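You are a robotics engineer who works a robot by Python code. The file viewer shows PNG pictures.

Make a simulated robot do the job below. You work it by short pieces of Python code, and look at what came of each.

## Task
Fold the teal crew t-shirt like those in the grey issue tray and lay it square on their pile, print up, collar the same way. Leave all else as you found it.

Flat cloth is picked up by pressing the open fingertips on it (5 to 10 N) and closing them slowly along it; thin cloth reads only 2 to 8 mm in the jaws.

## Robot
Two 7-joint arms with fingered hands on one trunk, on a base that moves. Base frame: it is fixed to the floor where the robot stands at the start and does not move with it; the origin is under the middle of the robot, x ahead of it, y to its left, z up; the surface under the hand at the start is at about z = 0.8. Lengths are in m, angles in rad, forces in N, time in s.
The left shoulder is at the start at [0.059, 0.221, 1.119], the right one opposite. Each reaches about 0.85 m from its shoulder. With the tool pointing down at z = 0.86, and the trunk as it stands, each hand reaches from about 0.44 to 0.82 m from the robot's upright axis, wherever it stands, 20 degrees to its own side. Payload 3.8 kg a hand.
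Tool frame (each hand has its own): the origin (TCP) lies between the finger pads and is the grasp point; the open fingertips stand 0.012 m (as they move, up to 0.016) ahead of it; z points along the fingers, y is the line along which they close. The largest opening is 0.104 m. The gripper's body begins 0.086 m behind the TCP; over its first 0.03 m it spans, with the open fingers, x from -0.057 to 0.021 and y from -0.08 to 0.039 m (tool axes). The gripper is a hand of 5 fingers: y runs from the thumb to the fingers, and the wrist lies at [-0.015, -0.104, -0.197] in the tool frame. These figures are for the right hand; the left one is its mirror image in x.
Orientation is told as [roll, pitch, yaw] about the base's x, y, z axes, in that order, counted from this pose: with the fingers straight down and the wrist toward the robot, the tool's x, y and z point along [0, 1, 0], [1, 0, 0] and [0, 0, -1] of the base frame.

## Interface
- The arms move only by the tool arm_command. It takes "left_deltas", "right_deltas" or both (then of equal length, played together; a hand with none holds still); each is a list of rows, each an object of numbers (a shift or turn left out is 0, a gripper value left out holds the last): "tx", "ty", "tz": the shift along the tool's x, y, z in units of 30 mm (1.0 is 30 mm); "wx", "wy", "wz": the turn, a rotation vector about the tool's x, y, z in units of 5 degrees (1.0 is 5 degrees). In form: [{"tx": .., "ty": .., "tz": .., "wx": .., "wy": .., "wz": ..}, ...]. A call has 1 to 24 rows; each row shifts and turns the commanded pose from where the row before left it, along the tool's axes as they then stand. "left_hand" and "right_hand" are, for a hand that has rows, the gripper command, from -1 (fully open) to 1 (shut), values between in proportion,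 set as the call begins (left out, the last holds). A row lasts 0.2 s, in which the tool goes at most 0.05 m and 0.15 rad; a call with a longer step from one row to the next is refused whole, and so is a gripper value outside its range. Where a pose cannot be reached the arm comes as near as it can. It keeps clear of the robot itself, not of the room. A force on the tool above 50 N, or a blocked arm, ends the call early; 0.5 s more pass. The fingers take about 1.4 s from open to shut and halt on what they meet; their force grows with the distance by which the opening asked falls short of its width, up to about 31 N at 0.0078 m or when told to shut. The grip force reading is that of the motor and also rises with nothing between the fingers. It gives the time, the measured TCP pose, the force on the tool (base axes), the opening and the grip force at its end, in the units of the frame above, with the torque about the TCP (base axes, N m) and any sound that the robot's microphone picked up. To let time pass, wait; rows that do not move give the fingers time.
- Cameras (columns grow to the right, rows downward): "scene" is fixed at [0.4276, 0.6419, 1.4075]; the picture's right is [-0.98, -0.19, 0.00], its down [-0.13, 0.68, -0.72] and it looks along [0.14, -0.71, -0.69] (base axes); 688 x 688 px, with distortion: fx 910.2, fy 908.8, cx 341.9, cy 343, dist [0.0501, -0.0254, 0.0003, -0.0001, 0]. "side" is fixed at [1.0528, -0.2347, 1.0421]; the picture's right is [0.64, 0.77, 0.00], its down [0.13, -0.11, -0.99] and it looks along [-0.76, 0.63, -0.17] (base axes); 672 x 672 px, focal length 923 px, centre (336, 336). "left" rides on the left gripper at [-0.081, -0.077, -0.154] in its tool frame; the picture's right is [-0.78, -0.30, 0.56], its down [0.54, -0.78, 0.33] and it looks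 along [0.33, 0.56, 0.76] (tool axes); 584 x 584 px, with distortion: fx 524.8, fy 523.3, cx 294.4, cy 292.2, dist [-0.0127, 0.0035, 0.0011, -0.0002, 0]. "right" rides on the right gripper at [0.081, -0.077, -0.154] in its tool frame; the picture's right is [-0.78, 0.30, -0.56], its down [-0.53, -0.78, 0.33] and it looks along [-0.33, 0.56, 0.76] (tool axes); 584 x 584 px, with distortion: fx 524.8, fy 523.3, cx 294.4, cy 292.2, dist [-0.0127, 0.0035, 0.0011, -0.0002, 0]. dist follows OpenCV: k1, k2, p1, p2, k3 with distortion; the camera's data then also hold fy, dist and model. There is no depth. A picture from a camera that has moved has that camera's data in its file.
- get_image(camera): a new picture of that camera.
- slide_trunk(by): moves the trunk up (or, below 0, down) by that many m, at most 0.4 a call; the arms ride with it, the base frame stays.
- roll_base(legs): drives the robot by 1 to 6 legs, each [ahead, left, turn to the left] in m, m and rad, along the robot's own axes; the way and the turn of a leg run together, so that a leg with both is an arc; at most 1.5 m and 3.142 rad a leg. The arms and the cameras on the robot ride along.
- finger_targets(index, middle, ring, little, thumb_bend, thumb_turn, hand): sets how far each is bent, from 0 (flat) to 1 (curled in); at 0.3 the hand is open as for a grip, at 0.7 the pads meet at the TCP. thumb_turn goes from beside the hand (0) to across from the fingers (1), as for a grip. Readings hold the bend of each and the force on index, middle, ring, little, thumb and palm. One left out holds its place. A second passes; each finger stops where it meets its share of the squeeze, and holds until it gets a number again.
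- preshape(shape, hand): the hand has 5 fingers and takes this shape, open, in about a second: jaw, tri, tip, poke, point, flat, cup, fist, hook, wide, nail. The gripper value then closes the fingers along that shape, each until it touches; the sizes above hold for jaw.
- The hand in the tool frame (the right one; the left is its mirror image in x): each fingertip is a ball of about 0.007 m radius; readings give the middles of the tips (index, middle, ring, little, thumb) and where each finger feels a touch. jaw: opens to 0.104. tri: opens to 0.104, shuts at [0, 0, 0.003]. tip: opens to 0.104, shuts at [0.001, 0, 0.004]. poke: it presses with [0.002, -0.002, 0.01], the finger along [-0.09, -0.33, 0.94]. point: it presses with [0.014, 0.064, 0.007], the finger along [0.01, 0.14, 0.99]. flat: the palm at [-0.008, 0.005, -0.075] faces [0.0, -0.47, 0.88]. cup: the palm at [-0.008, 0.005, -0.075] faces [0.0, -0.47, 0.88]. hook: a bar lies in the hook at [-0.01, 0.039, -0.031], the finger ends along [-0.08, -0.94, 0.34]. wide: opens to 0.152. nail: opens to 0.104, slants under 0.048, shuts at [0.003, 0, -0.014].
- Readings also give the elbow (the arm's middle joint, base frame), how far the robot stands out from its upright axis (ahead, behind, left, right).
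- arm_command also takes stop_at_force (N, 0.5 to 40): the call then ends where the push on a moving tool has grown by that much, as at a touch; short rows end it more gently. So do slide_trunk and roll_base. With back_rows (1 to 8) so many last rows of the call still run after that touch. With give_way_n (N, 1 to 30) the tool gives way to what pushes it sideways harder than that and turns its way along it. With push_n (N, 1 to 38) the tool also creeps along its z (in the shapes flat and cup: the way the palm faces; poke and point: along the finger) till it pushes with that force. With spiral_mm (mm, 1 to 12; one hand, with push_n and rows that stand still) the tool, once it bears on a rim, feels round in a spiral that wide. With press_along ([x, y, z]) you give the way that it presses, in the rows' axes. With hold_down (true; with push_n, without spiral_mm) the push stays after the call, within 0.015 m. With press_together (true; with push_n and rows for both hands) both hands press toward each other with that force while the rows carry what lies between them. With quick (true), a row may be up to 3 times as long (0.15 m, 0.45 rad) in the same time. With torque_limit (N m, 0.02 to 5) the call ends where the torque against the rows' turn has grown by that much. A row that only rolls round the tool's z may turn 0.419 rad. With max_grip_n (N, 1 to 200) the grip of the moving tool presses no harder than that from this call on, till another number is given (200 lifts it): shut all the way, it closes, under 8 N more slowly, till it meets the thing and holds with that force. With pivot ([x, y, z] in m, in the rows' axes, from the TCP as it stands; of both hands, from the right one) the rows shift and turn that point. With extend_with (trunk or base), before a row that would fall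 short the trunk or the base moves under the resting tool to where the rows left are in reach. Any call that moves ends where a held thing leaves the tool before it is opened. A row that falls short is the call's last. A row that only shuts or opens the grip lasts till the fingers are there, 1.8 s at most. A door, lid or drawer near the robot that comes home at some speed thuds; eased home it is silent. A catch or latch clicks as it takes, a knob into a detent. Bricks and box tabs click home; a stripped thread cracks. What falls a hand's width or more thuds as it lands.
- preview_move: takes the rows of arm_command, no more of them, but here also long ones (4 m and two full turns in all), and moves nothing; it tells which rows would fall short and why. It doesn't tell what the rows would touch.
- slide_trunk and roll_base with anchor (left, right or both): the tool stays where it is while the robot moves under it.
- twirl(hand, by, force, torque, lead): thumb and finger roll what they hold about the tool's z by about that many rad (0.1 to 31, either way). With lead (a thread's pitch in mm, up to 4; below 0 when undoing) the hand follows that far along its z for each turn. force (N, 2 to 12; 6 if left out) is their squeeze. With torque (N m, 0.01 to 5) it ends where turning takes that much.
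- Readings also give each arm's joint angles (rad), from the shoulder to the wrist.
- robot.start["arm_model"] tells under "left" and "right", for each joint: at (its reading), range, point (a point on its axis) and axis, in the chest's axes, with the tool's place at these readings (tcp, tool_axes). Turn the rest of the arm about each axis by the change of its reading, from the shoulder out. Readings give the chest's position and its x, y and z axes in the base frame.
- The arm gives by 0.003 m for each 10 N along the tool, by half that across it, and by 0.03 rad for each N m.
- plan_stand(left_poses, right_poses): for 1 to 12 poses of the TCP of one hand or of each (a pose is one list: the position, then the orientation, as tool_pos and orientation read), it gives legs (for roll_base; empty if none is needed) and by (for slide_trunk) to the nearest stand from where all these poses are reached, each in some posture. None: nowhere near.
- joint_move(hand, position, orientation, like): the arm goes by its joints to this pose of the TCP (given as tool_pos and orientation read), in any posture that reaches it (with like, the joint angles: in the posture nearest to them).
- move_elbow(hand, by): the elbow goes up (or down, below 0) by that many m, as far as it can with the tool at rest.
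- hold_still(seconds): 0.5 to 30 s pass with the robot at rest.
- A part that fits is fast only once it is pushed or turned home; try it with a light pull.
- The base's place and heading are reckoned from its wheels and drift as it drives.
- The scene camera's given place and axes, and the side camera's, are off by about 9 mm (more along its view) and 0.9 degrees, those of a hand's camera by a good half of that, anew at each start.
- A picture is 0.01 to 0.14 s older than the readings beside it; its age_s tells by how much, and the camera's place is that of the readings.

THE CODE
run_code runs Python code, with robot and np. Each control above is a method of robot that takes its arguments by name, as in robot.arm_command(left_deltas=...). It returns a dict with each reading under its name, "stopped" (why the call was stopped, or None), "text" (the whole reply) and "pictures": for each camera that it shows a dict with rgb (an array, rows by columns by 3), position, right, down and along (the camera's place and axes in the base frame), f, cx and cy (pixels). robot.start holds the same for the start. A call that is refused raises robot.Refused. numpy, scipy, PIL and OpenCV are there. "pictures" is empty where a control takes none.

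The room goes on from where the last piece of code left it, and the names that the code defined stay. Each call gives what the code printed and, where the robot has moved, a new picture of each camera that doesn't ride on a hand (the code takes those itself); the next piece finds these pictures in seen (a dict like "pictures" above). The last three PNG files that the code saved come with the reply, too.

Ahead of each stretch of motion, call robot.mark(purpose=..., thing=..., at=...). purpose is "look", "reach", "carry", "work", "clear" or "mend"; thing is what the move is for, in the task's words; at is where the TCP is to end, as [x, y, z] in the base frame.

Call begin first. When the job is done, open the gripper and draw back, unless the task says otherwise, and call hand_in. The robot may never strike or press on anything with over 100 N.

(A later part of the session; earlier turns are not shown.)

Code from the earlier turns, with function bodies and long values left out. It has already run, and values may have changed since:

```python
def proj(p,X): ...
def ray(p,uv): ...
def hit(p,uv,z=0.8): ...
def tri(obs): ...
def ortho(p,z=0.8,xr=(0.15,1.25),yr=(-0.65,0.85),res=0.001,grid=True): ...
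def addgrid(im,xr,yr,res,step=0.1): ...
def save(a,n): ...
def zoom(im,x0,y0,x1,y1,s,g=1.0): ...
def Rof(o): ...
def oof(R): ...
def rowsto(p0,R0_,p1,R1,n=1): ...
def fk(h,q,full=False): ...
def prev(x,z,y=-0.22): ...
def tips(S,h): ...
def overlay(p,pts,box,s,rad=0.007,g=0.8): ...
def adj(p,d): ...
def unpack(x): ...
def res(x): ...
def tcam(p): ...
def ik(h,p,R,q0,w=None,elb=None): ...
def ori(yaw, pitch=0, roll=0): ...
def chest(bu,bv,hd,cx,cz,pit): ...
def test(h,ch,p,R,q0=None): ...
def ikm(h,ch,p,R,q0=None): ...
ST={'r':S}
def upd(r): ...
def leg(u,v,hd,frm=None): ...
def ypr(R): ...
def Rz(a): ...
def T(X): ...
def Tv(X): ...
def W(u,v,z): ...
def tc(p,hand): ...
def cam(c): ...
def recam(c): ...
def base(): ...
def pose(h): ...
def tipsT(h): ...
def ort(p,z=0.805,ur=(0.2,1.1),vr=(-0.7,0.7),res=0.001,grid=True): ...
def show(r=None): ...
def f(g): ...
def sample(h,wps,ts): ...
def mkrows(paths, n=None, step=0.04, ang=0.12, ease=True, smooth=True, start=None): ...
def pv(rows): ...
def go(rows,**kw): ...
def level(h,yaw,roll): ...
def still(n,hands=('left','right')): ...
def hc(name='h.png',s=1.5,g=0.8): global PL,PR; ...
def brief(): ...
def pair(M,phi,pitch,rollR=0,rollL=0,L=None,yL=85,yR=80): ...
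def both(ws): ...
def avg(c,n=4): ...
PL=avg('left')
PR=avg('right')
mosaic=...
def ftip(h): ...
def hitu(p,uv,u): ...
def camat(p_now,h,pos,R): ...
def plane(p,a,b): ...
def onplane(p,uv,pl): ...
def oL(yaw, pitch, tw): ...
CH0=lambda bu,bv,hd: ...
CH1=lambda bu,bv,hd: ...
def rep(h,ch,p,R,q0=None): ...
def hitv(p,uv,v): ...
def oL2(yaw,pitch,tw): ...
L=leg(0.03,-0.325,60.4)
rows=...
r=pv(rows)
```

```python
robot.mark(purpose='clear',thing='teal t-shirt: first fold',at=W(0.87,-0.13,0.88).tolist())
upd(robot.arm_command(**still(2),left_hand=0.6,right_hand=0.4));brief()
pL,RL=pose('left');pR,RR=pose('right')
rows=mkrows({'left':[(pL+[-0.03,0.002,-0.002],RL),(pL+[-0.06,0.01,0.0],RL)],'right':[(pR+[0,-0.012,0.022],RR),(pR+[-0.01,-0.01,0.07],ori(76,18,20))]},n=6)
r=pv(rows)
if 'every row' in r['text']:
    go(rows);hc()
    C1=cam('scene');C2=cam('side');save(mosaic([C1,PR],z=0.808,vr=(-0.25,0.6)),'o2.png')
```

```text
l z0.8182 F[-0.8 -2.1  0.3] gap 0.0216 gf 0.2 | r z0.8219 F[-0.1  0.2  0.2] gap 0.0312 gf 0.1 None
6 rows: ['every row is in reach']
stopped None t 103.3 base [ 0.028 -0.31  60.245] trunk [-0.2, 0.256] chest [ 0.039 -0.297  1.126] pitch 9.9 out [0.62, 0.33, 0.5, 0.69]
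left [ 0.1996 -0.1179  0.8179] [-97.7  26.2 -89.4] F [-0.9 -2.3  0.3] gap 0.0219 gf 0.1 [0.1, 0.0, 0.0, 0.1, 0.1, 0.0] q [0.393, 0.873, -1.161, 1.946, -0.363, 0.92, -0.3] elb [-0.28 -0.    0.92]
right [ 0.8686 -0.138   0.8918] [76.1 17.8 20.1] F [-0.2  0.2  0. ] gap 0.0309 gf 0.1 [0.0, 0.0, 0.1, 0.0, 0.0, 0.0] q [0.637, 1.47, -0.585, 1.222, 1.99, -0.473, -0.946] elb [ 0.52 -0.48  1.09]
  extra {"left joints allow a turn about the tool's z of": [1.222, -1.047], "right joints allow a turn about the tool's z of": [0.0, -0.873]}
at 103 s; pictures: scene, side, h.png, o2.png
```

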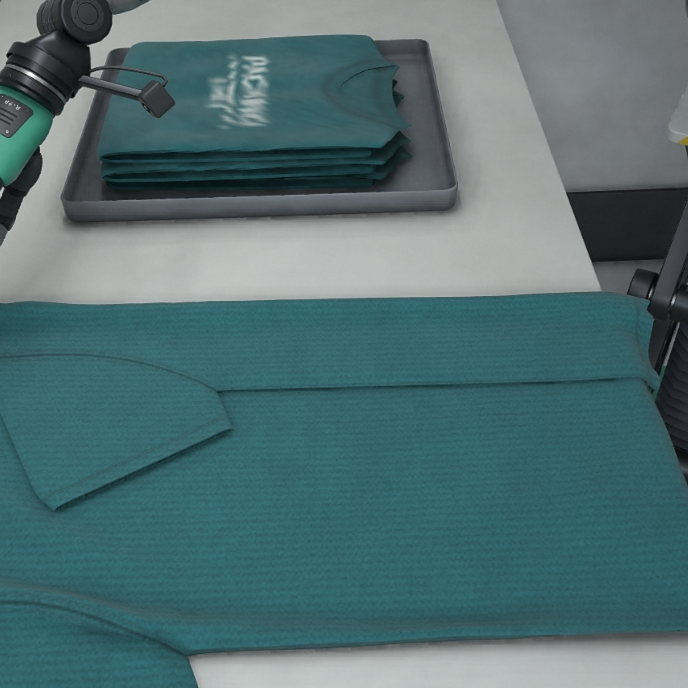

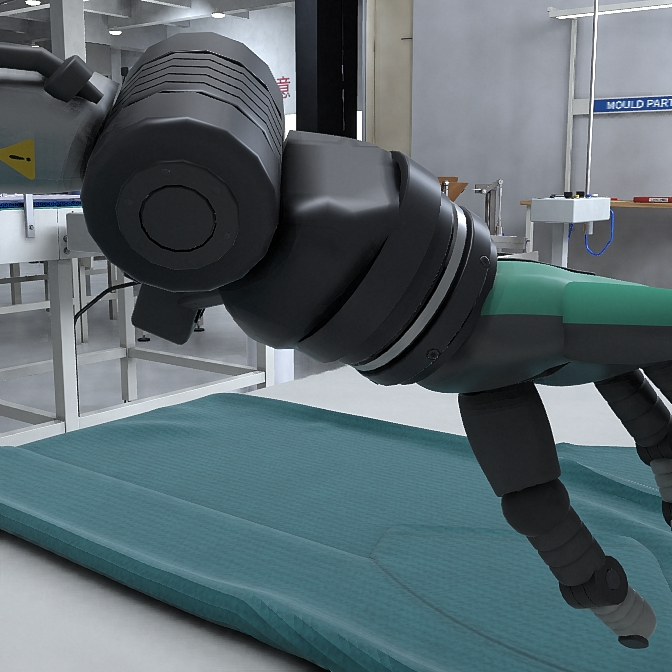

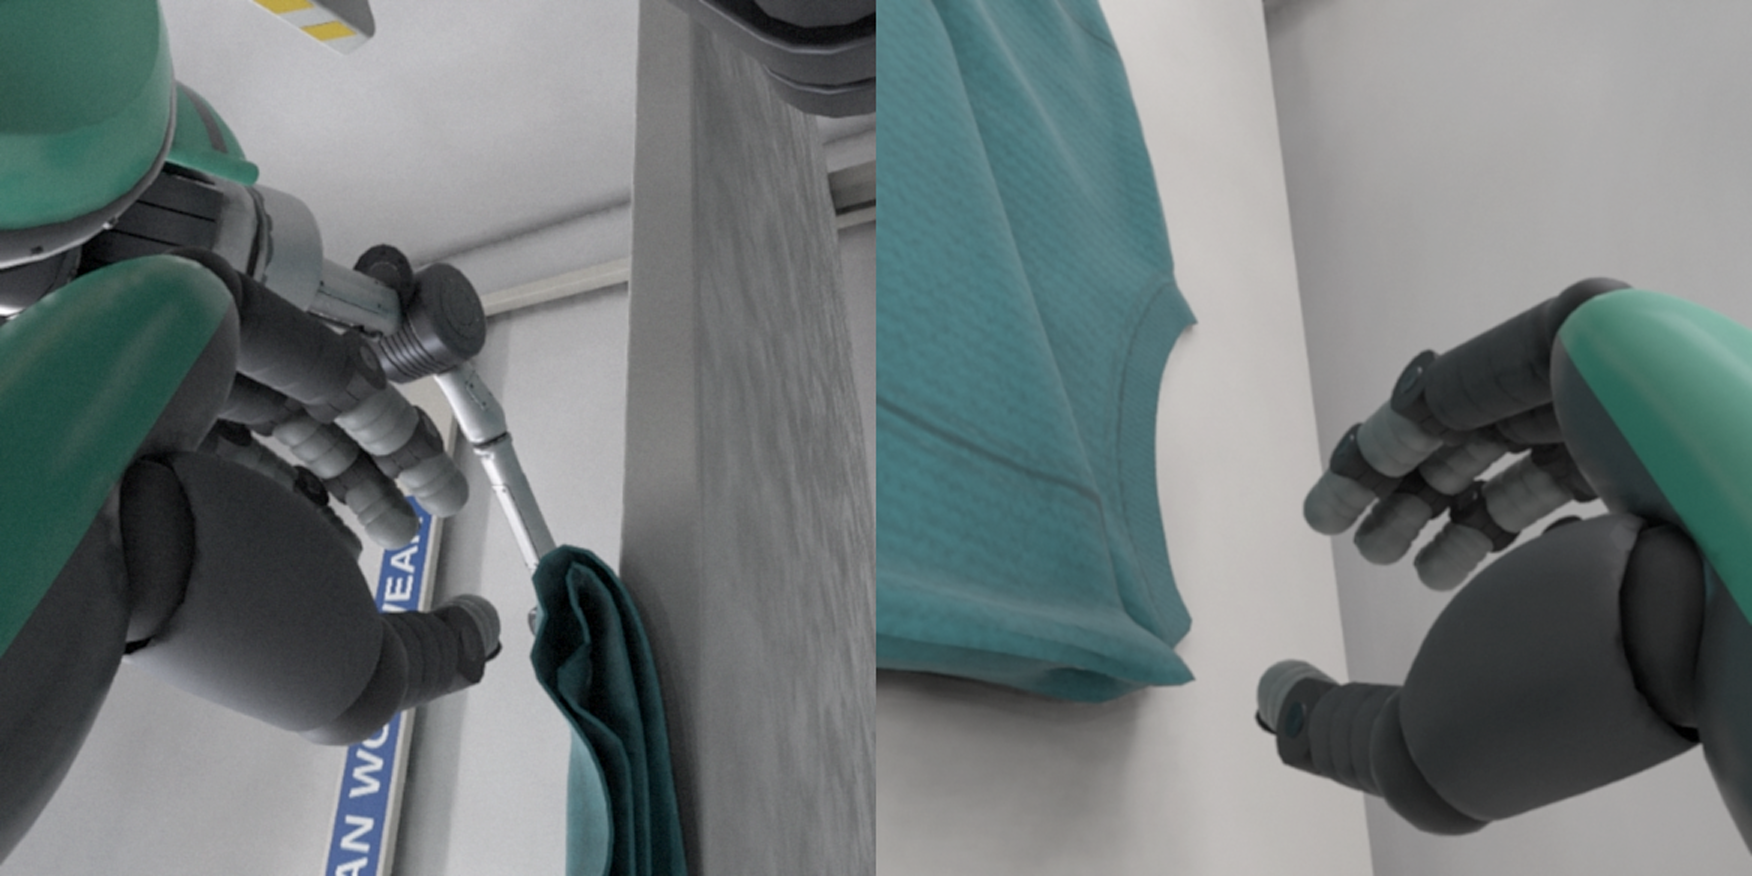

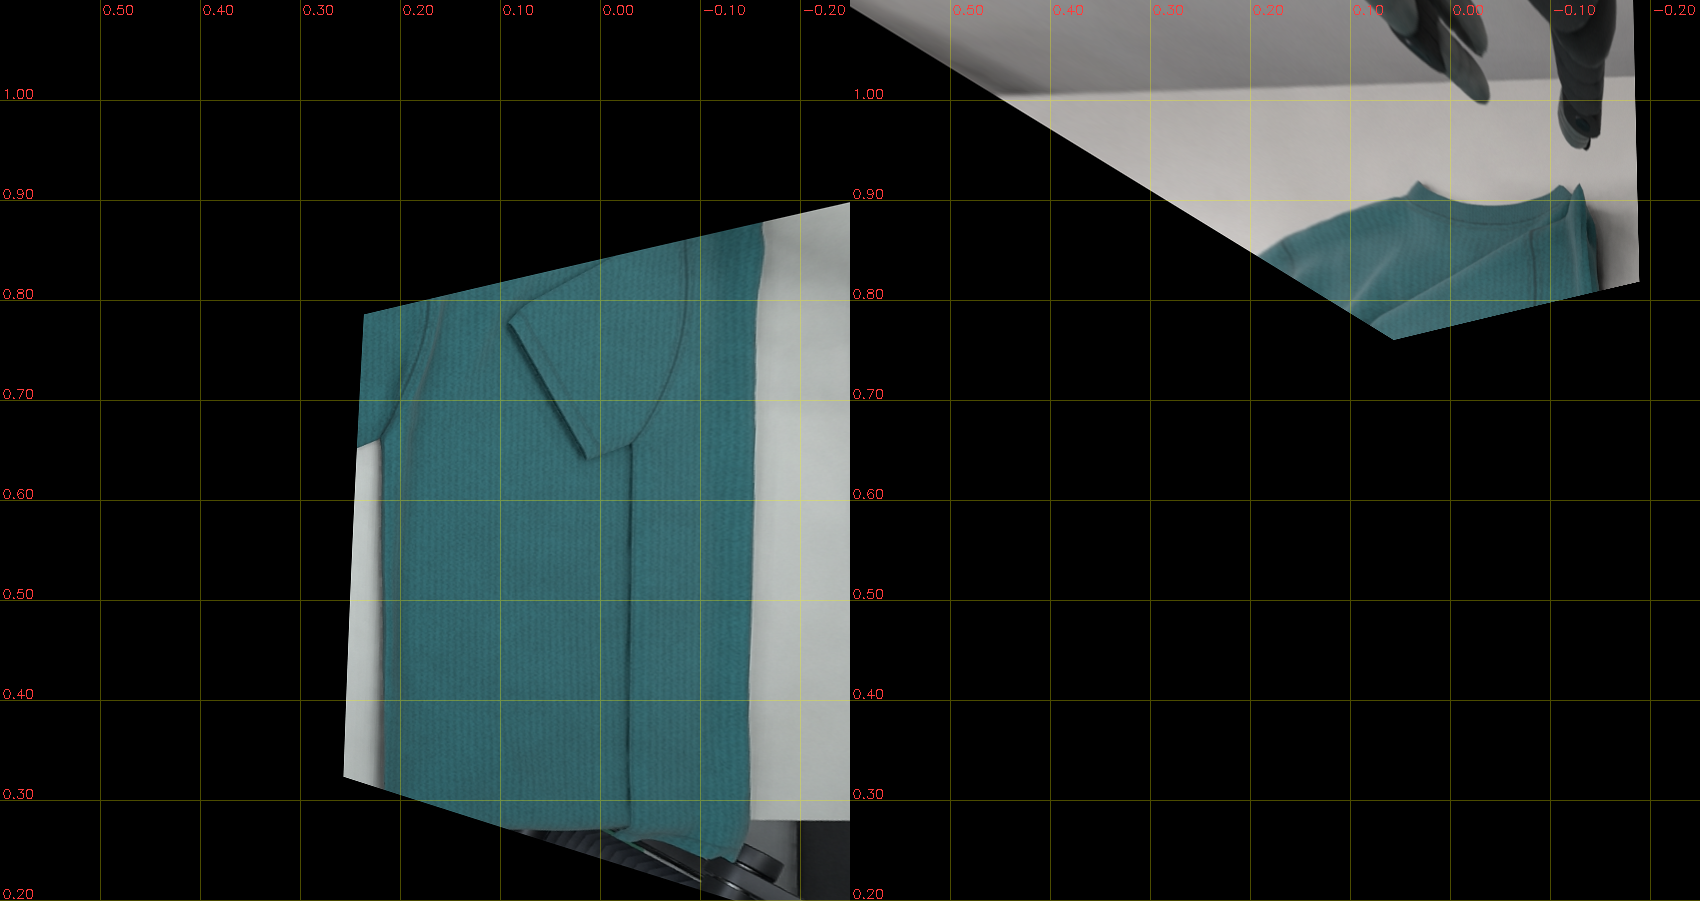

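```python
robot.mark(purpose='reach',thing='teal t-shirt (other hem corner and sleeve)',at=W(0.75,0.31,0.812).tolist())
L=leg(0.025,-0.105,60.3);print(L)
upd(robot.roll_base(legs=[L]));show()
opts=[]
for yw in [0,10]:
    rows=mkrows({'left':[([0.205,0.15,0.79],oL2(yw-5,87,28)),([0.225,0.203,0.772],oL2(yw,86,0))],'right':[([0.80,0.17,0.92],ori(56,10,10)),([0.745,0.29,0.90],ori(36,0,2))]},step=0.035)
    r=pv(rows);opts.append(rows)
```

```text
[0.17689617283996936, 0.10461633655305294, 0.0009580623740705355]
stopped None t 105.8 base [ 0.022 -0.113 60.188] trunk [-0.2, 0.256] chest [ 0.036 -0.097  1.126] pitch 9.9 out [0.62, 0.37, 0.5, 0.69]
left [0.1964 0.0822 0.8184] [-97.7  26.1 -89.4] F [-1.  -2.1  0.3] gap 0.0219 gf 0.1 [0.0, 0.0, 0.0, 0.1, 0.1, 0.1] q [0.394, 0.874, -1.161, 1.946, -0.363, 0.922, -0.298] elb [-0.29  0.2   0.92]
right [0.8659 0.0628 0.8918] [76.2 17.9 20.1] F [ 0.2 -0.   0.2] gap 0.0309 gf 0.0 [0.0, 0.0, 0.0, 0.0, 0.1, 0.0] q [0.635, 1.47, -0.585, 1.222, 1.991, -0.473, -0.949] elb [ 0.52 -0.28  1.09]
11 rows: ['every row is in reach']
11 rows: ['every row is in reach']
at 106 s; pictures: scene, side
```

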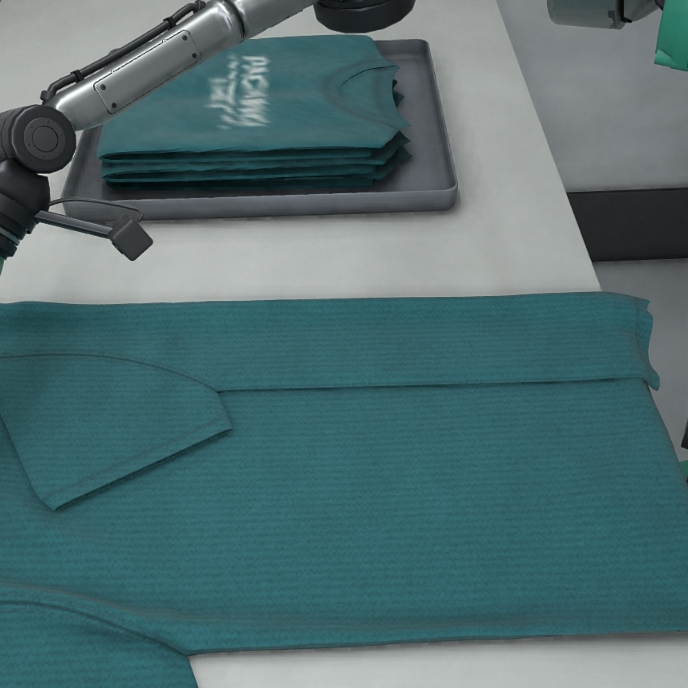

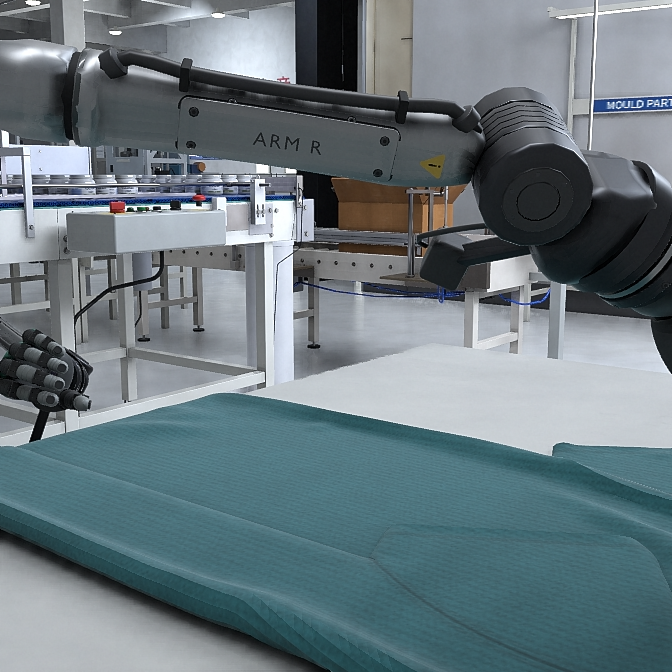

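```python
go(opts[0],left_hand=-0.2,right_hand=0.0);hc()
save(ort(PR,0.806,(0.6,1.0),(-0.1,0.5),0.0005),'o1.png')
print(np.round(tipsT('left'),4))
```

```text
stopped None t 108.5 base [ 0.022 -0.113 60.188] trunk [-0.2, 0.256] chest [ 0.036 -0.097  1.126] pitch 9.9 out [0.77, 0.37, 0.45, 0.49]
left [0.2243 0.2036 0.7719] [-0.8 85.9 -0.6] F [-0.4 -1.6  0.2] gap 0.0606 gf 0.1 [0.0, 0.0, 0.1, 0.0, 0.0, 0.0] q [0.284, 0.614, -1.045, 1.494, 0.283, 1.114, 0.182] elb [-0.24  0.16  0.87]
right [0.7444 0.2903 0.9006] [36.1 -0.   2.2] F [ 0.3 -0.3  0.3] gap 0.0498 gf 0.1 [0.0, 0.0, 0.0, 0.0, 0.0, 0.1] q [1.318, 0.691, -0.756, 0.984, 0.646, -1.248, 0.518] elb [ 0.51 -0.06  1.04]
  extra {"left joints allow a turn about the tool's z of": [2.618, -0.873], "right joints allow a turn about the tool's z of": [0.873, -0.873]}
[[0.2309 0.1979 0.8094]
 [0.2308 0.2153 0.8096]
 [0.2265 0.2312 0.8093]
 [0.2148 0.2467 0.8127]
 [0.2239 0.2037 0.7325]]
at 108 s; pictures: scene, side, h.png, o1.png
```

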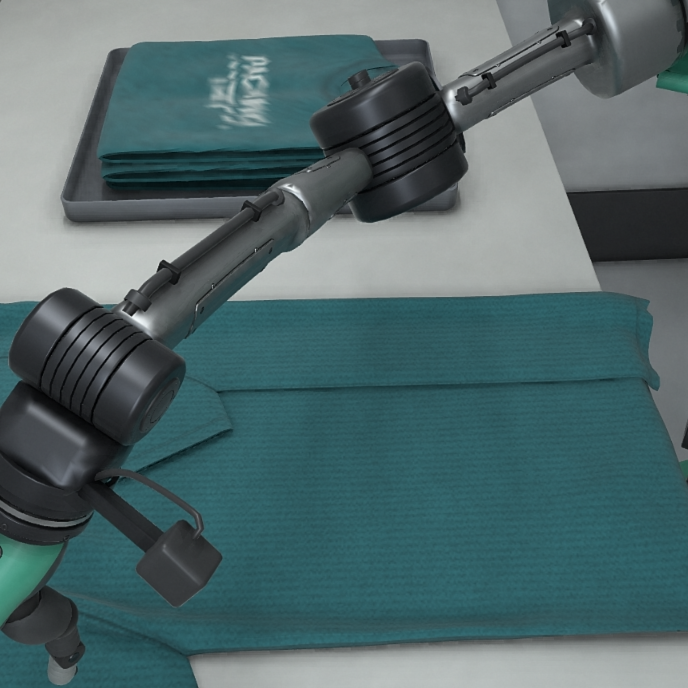

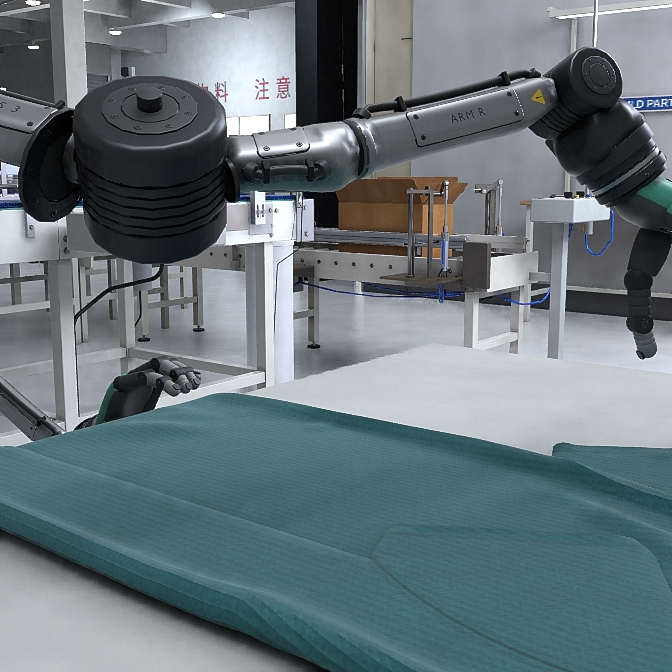

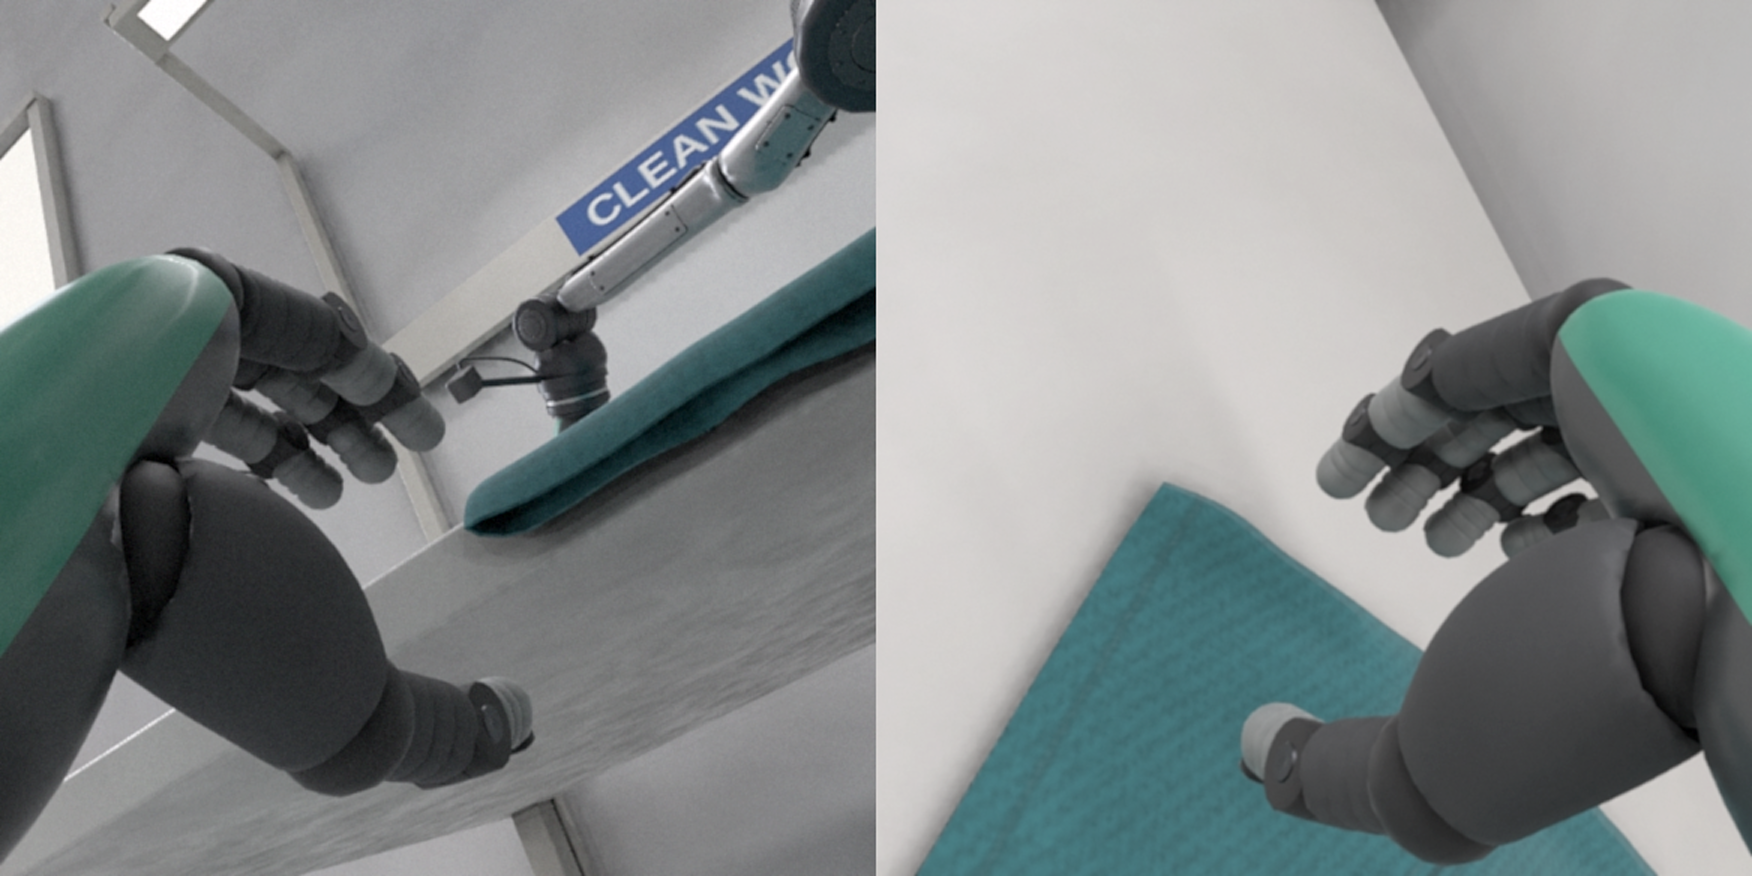

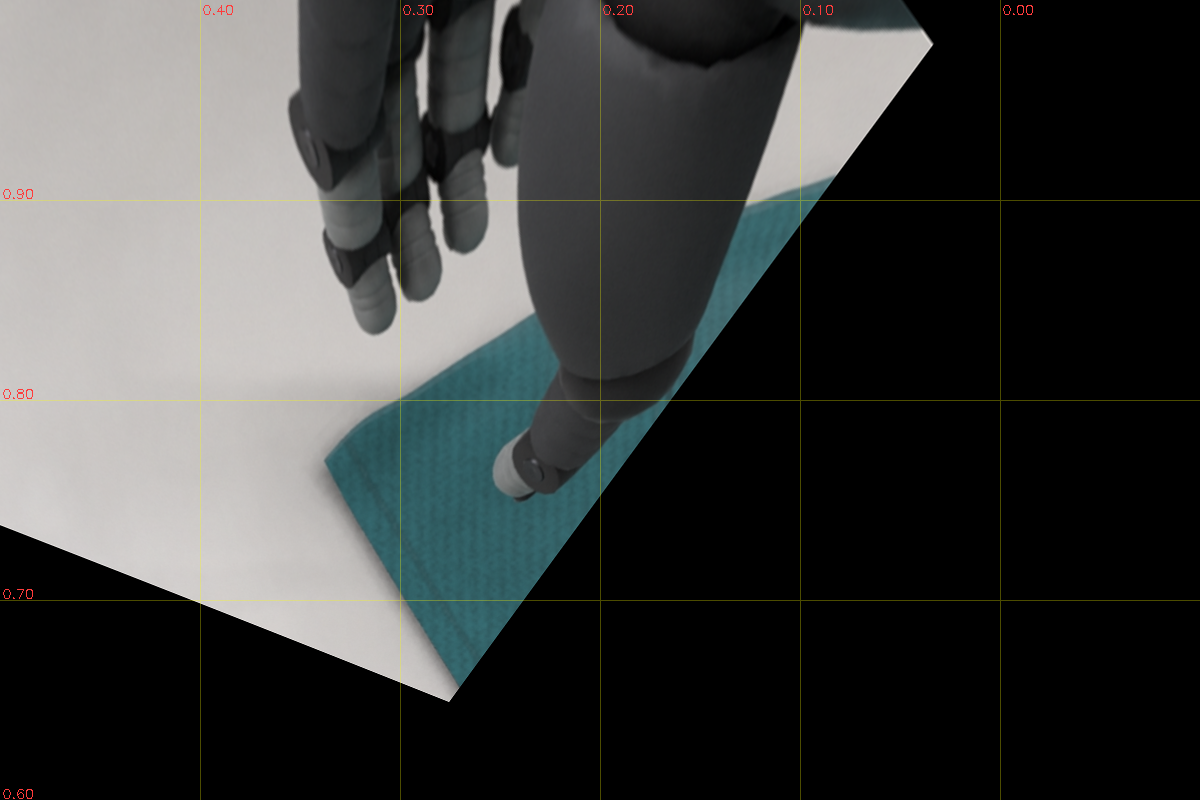

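```python
C1=cam('scene');C2=cam('side')
a=overlay(C1,tipsT('right'),(10,620,110,688),8);b=overlay(C2,tipsT('right'),(572,300,672,368),8);c=overlay(C2,tipsT('left'),(120,345,220,413),8)
save(np.vstack([a,b,c]),'z1.png')
print(proj(C1,tipsT('right')[4]),proj(C2,tipsT('right')[4]),proj(C2,tipsT('left')))
for uv in [(65,778),(172,711),(365,587),(460,527)]: print('top edge',np.round(hit(PL,np.array(uv)/1.5,0.8),4),np.round(hitu(PL,np.array(uv)/1.5,0.279),4))
for uv in [(400,645),(870,397)]: print('bot edge',np.round(hit(PL,np.array(uv)/1.5,0.78),4),np.round(hitu(PL,np.array(uv)/1.5,0.279),4))
save(zoom(avg('left')['rgb'],280,130,584,400,4.5,0.5),'z2.png')
```

```text
[ 63.49669762 666.53107304] [645.69113842 350.79047444] [[169.1831998  388.71358069]
 [181.01362219 385.61187997]
 [188.94538158 382.85056582]
 [191.69100063 376.02432312]
 [170.88304391 454.79078776]]
top edge [0.279  0.4215 0.8   ] [0.279  0.4214 0.8   ]
top edge [0.2786 0.3562 0.8   ] [0.279  0.3566 0.8002]
top edge [0.2759 0.2576 0.8   ] [0.279  0.2595 0.8014]
top edge [0.2755 0.2177 0.8   ] [0.279  0.2193 0.8017]
bot edge [0.2849 0.2573 0.78  ] [0.279  0.2538 0.7779]
bot edge [0.3024 0.0997 0.78  ] [0.279  0.1023 0.7723]
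at 108 s; pictures: z1.png, z2.png
```

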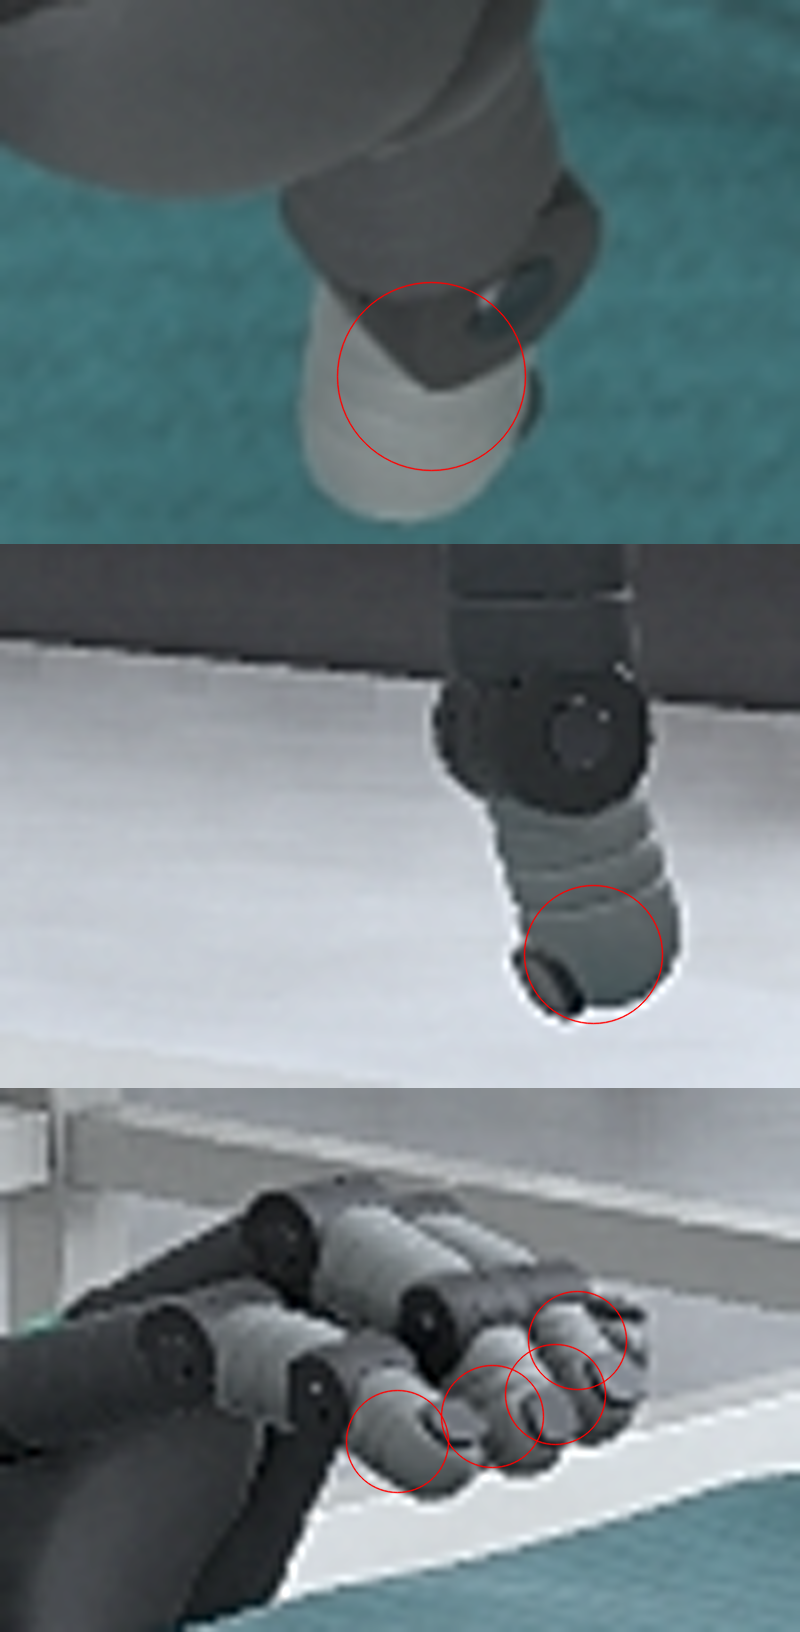

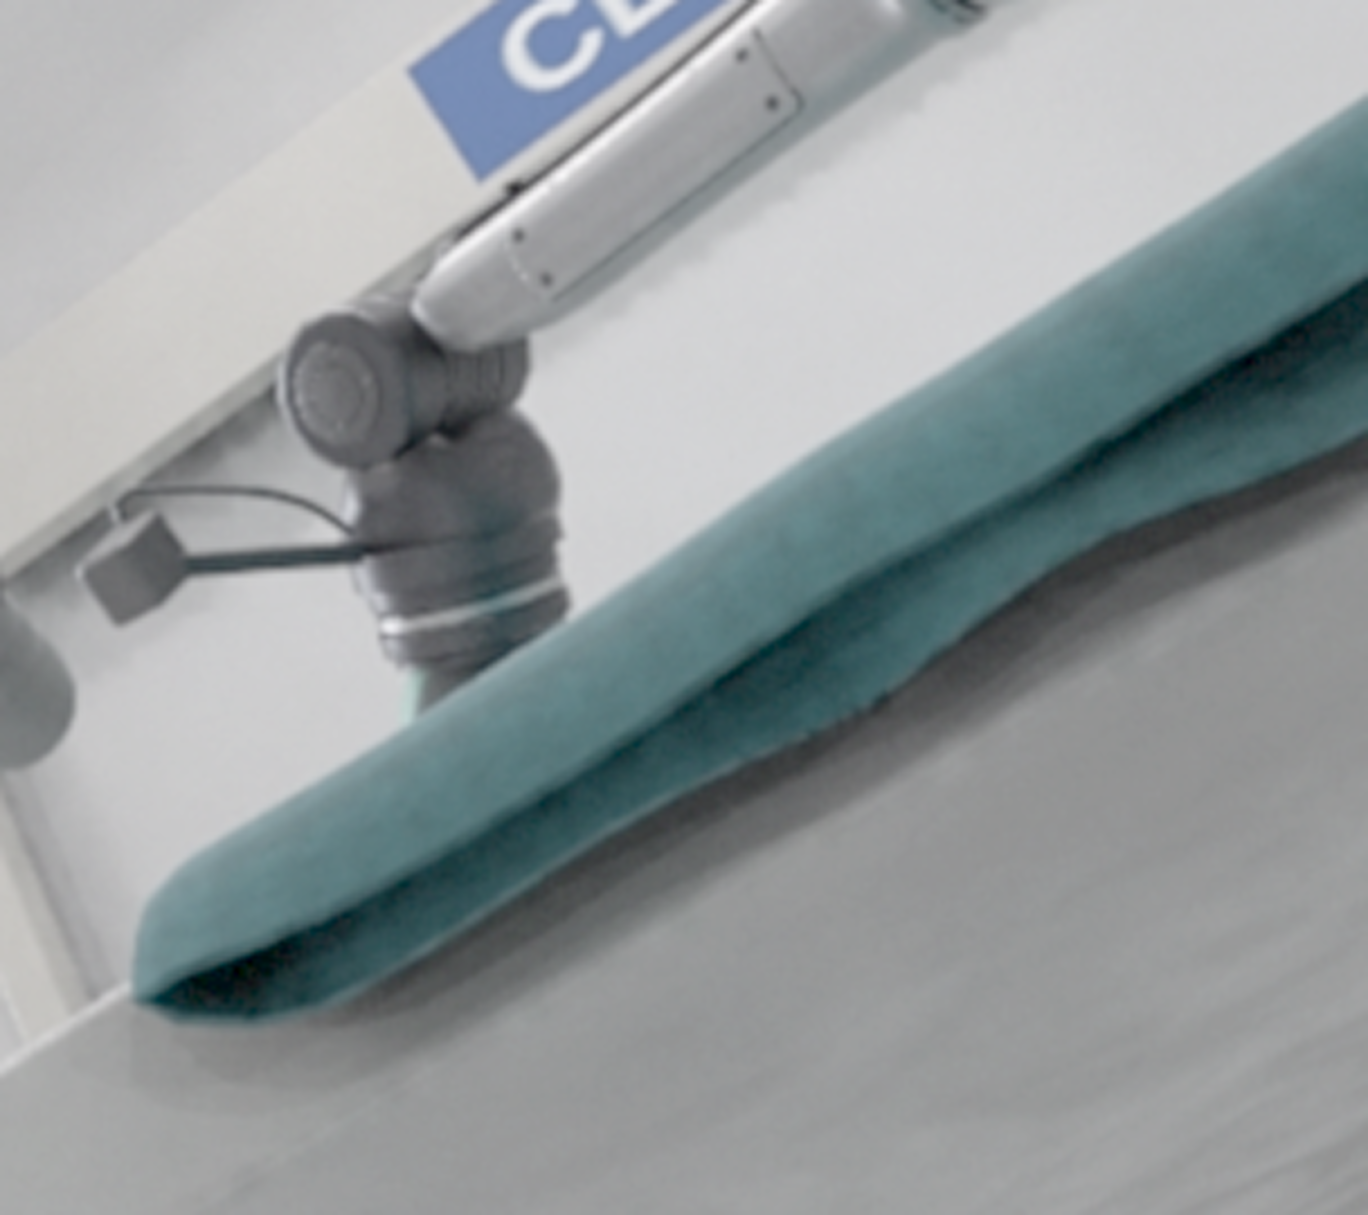

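```python
Pv=PL
pr=level('right',31,0)[0]
Rl=oL2(0,88,0);tht=np.array(ST['r']['left_fingertips'][4])
rows=mkrows({'left':[(np.array([0.262,0.197,0.745])-Rl@tht,Rl),(np.array([0.269,0.194,0.768])-Rl@tht,Rl)],'right':[([0.744,0.297,0.85],ori(32,pr,0)),([0.744,0.298,0.82],ori(31,pr,0))]},step=0.02)
r=pv(rows)
if 'every row' in r['text']:
    go(rows);hc();print(np.round(tipsT('left'),4))
    save(zoom(avg('left')['rgb'],200,280,500,540,4.5,0.5),'z2.png')
```

```text
6 rows: ['every row is in reach']
stopped None t 110.3 base [ 0.022 -0.113 60.188] trunk [-0.2, 0.256] chest [ 0.037 -0.097  1.125] pitch 10.0 out [0.77, 0.37, 0.43, 0.49]
left [0.2685 0.1935 0.8067] [ 3.5 88.   3.2] F [-0.2 -1.8  0. ] gap 0.0606 gf 0.0 [0.0, 0.1, 0.0, 0.0, 0.0, 0.0] q [0.311, 0.534, -1.035, 1.553, 0.284, 1.007, 0.152] elb [-0.22  0.15  0.86]
right [0.7443 0.2982 0.8193] [31.1  0.7 -0.1] F [-0.  -0.2  0.3] gap 0.0498 gf 0.2 [0.0, 0.0, 0.0, 0.0, 0.0, 0.0] q [1.227, 0.642, -0.805, 0.89, 0.595, -1.082, 0.67] elb [ 0.5  -0.06  1.01]
  extra {"left joints allow a turn about the tool's z of": [2.443, -1.571], "right joints allow a turn about the tool's z of": [0.698, -0.873]}
[[0.2737 0.1879 0.8445]
 [0.2735 0.2053 0.8446]
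 [0.2691 0.2211 0.844 ]
 [0.2571 0.2366 0.847 ]
 [0.2695 0.1934 0.7673]]
at 110 s; pictures: scene, side, h.png, z2.png
```

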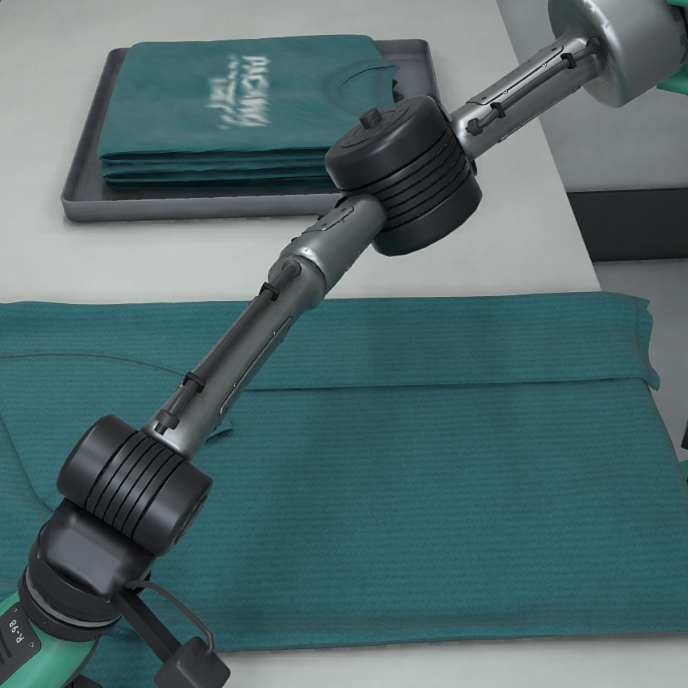

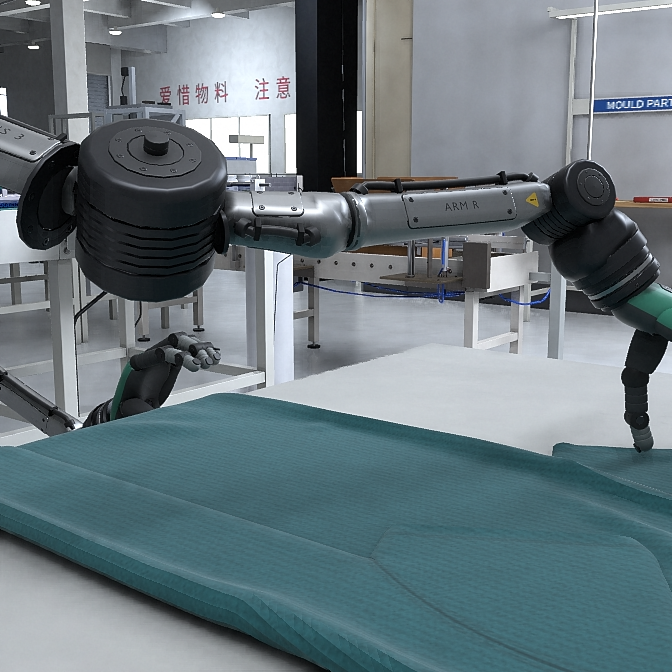

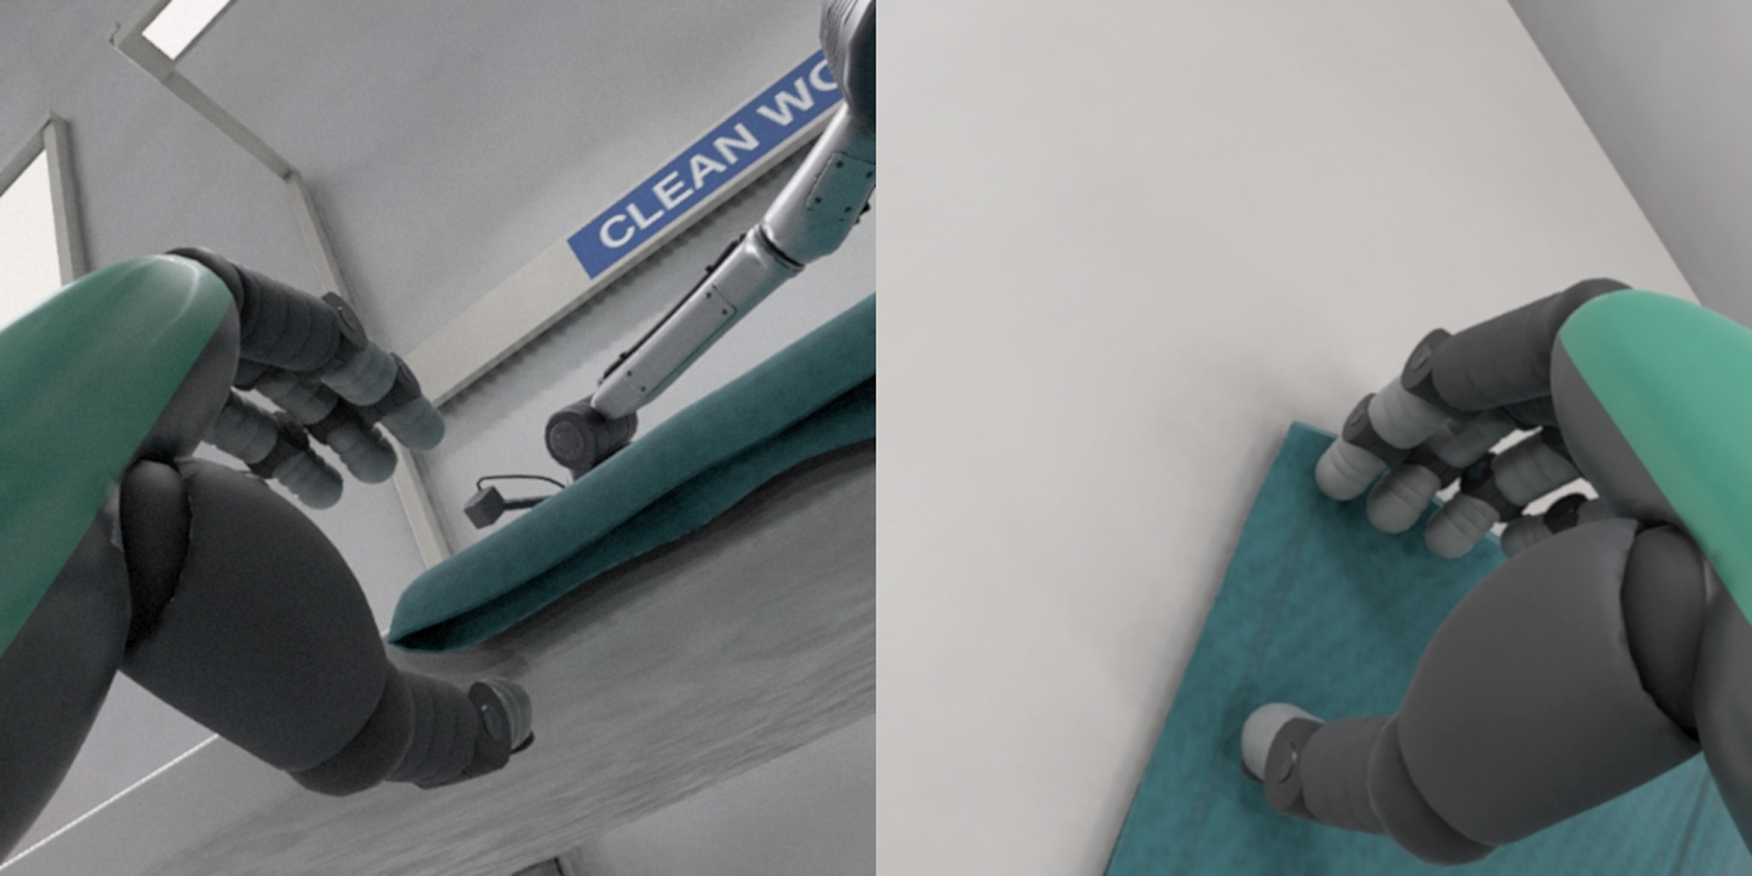

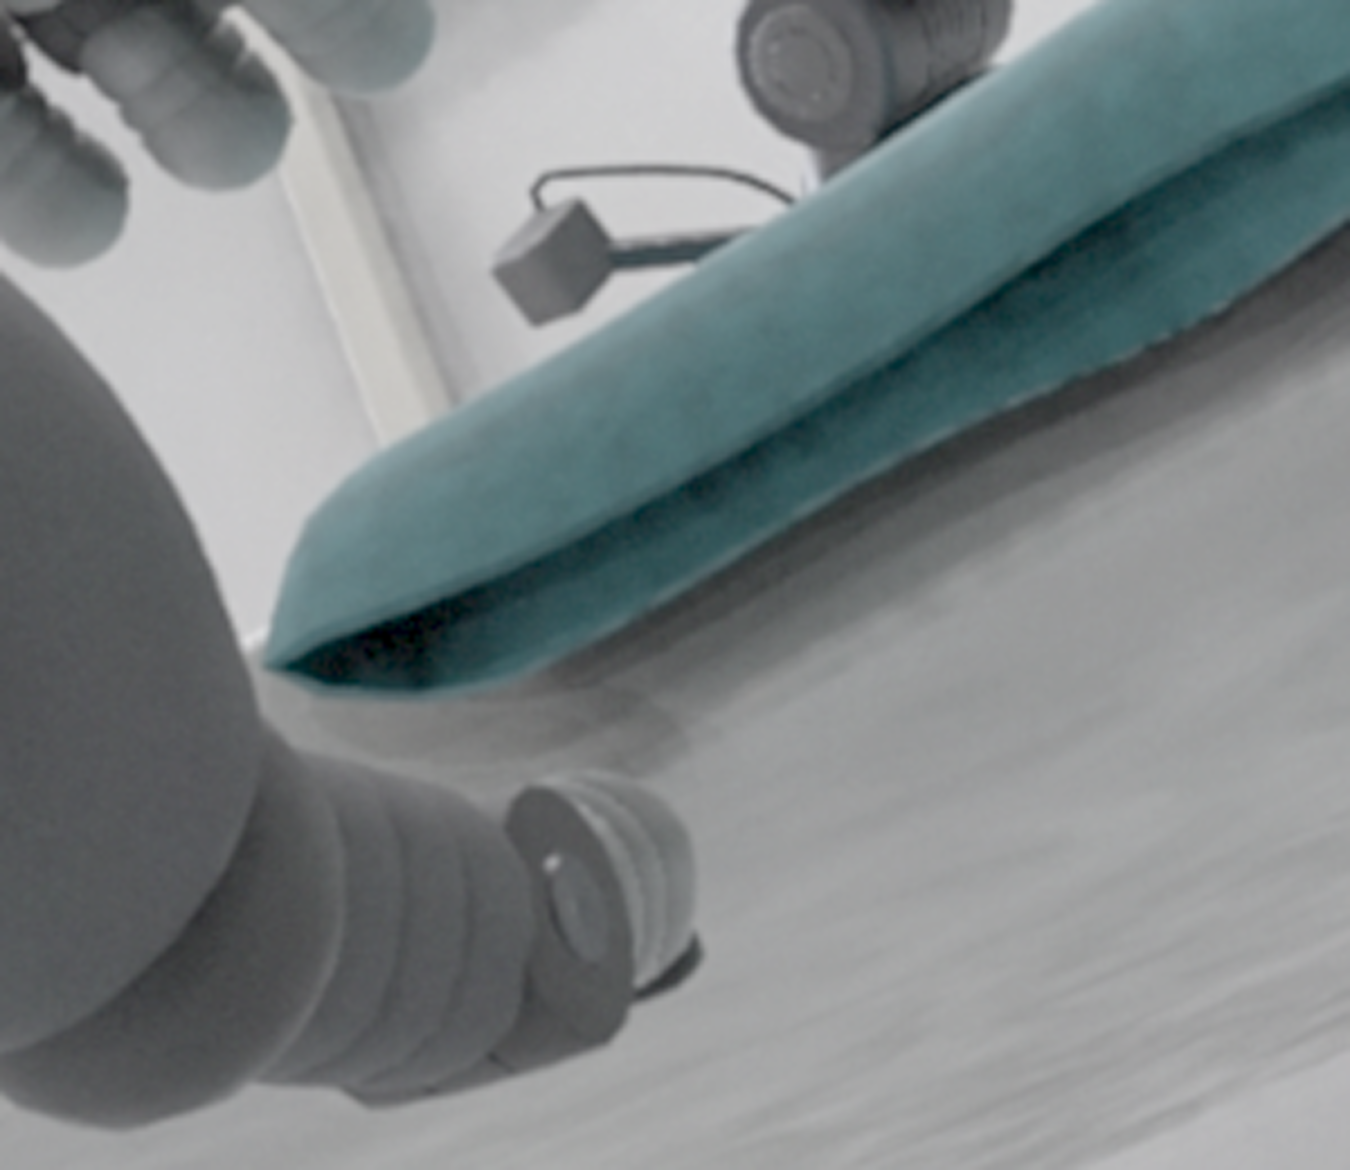

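```python
print(tri([(Pv,(309.5,351.7)),(PL,(258.4,427.7))]))
print(tri([(Pv,(475,285)),(PL,(466,351))]))
print(tri([(Pv,(280+255/4.5-.5,130+1020/4.5-.5)),(PL,(200+420/4.5-.5,280+695/4.5-.5))]))
for u in (0.255,0.262,0.27): print(np.round(hitu(PL,(200+540/4.5,280+665/4.5),u),4),np.round(hitu(PL,(200+480/4.5,280+585/4.5),u),4))
```

```text
(array([0.26854604, 0.21335211, 0.79567627]), [array([0.2, 0.3]), array([-0.3, -0.3])])
(array([0.27777054, 0.13816644, 0.78635971]), [array([-0.2,  0. ]), array([0.2, 0.1])])
(array([0.27639271, 0.20538883, 0.79035924]), [array([0.4, 0.4]), array([-0.6, -0.5])])
[0.255  0.1837 0.7799] [0.255  0.1859 0.7869]
[0.262  0.1871 0.7823] [0.262  0.1894 0.7896]
[0.27   0.1911 0.7851] [0.27   0.1935 0.7928]
at 110 s; pictures: none, as the robot has not moved
```

```python
robot.mark(purpose='work',thing='teal t-shirt: draw the hem corner over the table edge',at=W(0.28,0.19,0.774).tolist())
ft=ftip('left');Rl=oL2(0,85,0)
rows=mkrows({'left':[(np.array([0.285,0.193,0.828])-Rl@ft,Rl),(np.array([0.307,0.190,0.822])-Rl@ft,Rl),(np.array([0.314,0.188,0.813])-Rl@ft,Rl)]},n=5)
r=pv(rows);go(rows)
p,R=pose('left');dn=(R.T@np.array([0,0,-1.])).tolist()
upd(robot.arm_command(**still(5,['left']),push_n=5,press_along=dn));brief();print(np.round(tipsT('left'),4))
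if Tv(ST['r']['left_force'])[2]>3:
    p,R=pose('left')
    go(mkrows({'left':[(p+[-0.027,0,0],R)]},n=5),push_n=5,press_along=dn);print(np.round(tipsT('left'),4))
hc()
```

```text
5 rows: ['every row is in reach']
stopped None t 111.8 base [ 0.022 -0.113 60.188] trunk [-0.2, 0.256] chest [ 0.036 -0.097  1.126] pitch 9.9 out [0.77, 0.37, 0.39, 0.49]
left [0.307  0.1855 0.7764] [ 2.  85.1  2. ] F [-0.6 -1.9  0.7] gap 0.0606 gf 0.1 [0.0, 0.0, 0.0, 0.0, 0.1, 0.0] q [0.372, 0.408, -1.089, 1.389, 0.276, 0.991, 0.138] elb [-0.18  0.15  0.85]
right [0.7443 0.2983 0.8196] [31.1  0.8 -0.1] F [0.1 0.2 0.3] gap 0.0498 gf 0.0 [0.0, 0.1, 0.1, 0.0, 0.0, 0.0] q [1.227, 0.641, -0.805, 0.887, 0.595, -1.079, 0.67] elb [ 0.5  -0.06  1.01]
  extra {"left joints allow a turn about the tool's z of": [2.443, -1.047]}
l z0.7738 F[-1.1 -2.3  5.8] gap 0.0633 gf 0.0 | r z0.8197 F[ 0.2 -0.   0.5] gap 0.0498 gf 0.2 None
[[0.314  0.1796 0.8133]
 [0.3145 0.1969 0.814 ]
 [0.3095 0.2131 0.8131]
 [0.2975 0.2288 0.8146]
 [0.3059 0.1856 0.7344]]
stopped None t 115.0 base [ 0.022 -0.113 60.188] trunk [-0.2, 0.256] chest [ 0.036 -0.097  1.126] pitch 9.9 out [0.77, 0.37, 0.41, 0.49]
left [0.2812 0.1854 0.7754] [ 1.3 85.2  1.3] F [ 0.9 -1.9  5.8] gap 0.0612 gf 0.2 [0.0, 0.0, 0.0, 0.1, 0.0, 0.1] q [0.332, 0.476, -1.077, 1.445, 0.278, 1.016, 0.138] elb [-0.2   0.15  0.85]
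right [0.7443 0.2981 0.8197] [31.1  0.8 -0.2] F [ 0.3 -0.2  0.3] gap 0.0498 gf 0.0 [0.0, 0.0, 0.0, 0.0, 0.0, 0.0] q [1.227, 0.641, -0.805, 0.887, 0.595, -1.079, 0.67] elb [ 0.5  -0.06  1.01]
  extra {"left joints allow a turn about the tool's z of": [2.443, -1.047]}
[[0.2885 0.18   0.8131]
 [0.2886 0.1966 0.8134]
 [0.284  0.2129 0.8147]
 [0.272  0.2286 0.8162]
 [0.2803 0.1853 0.736 ]]
at 116 s; pictures: scene, side, h.png
```

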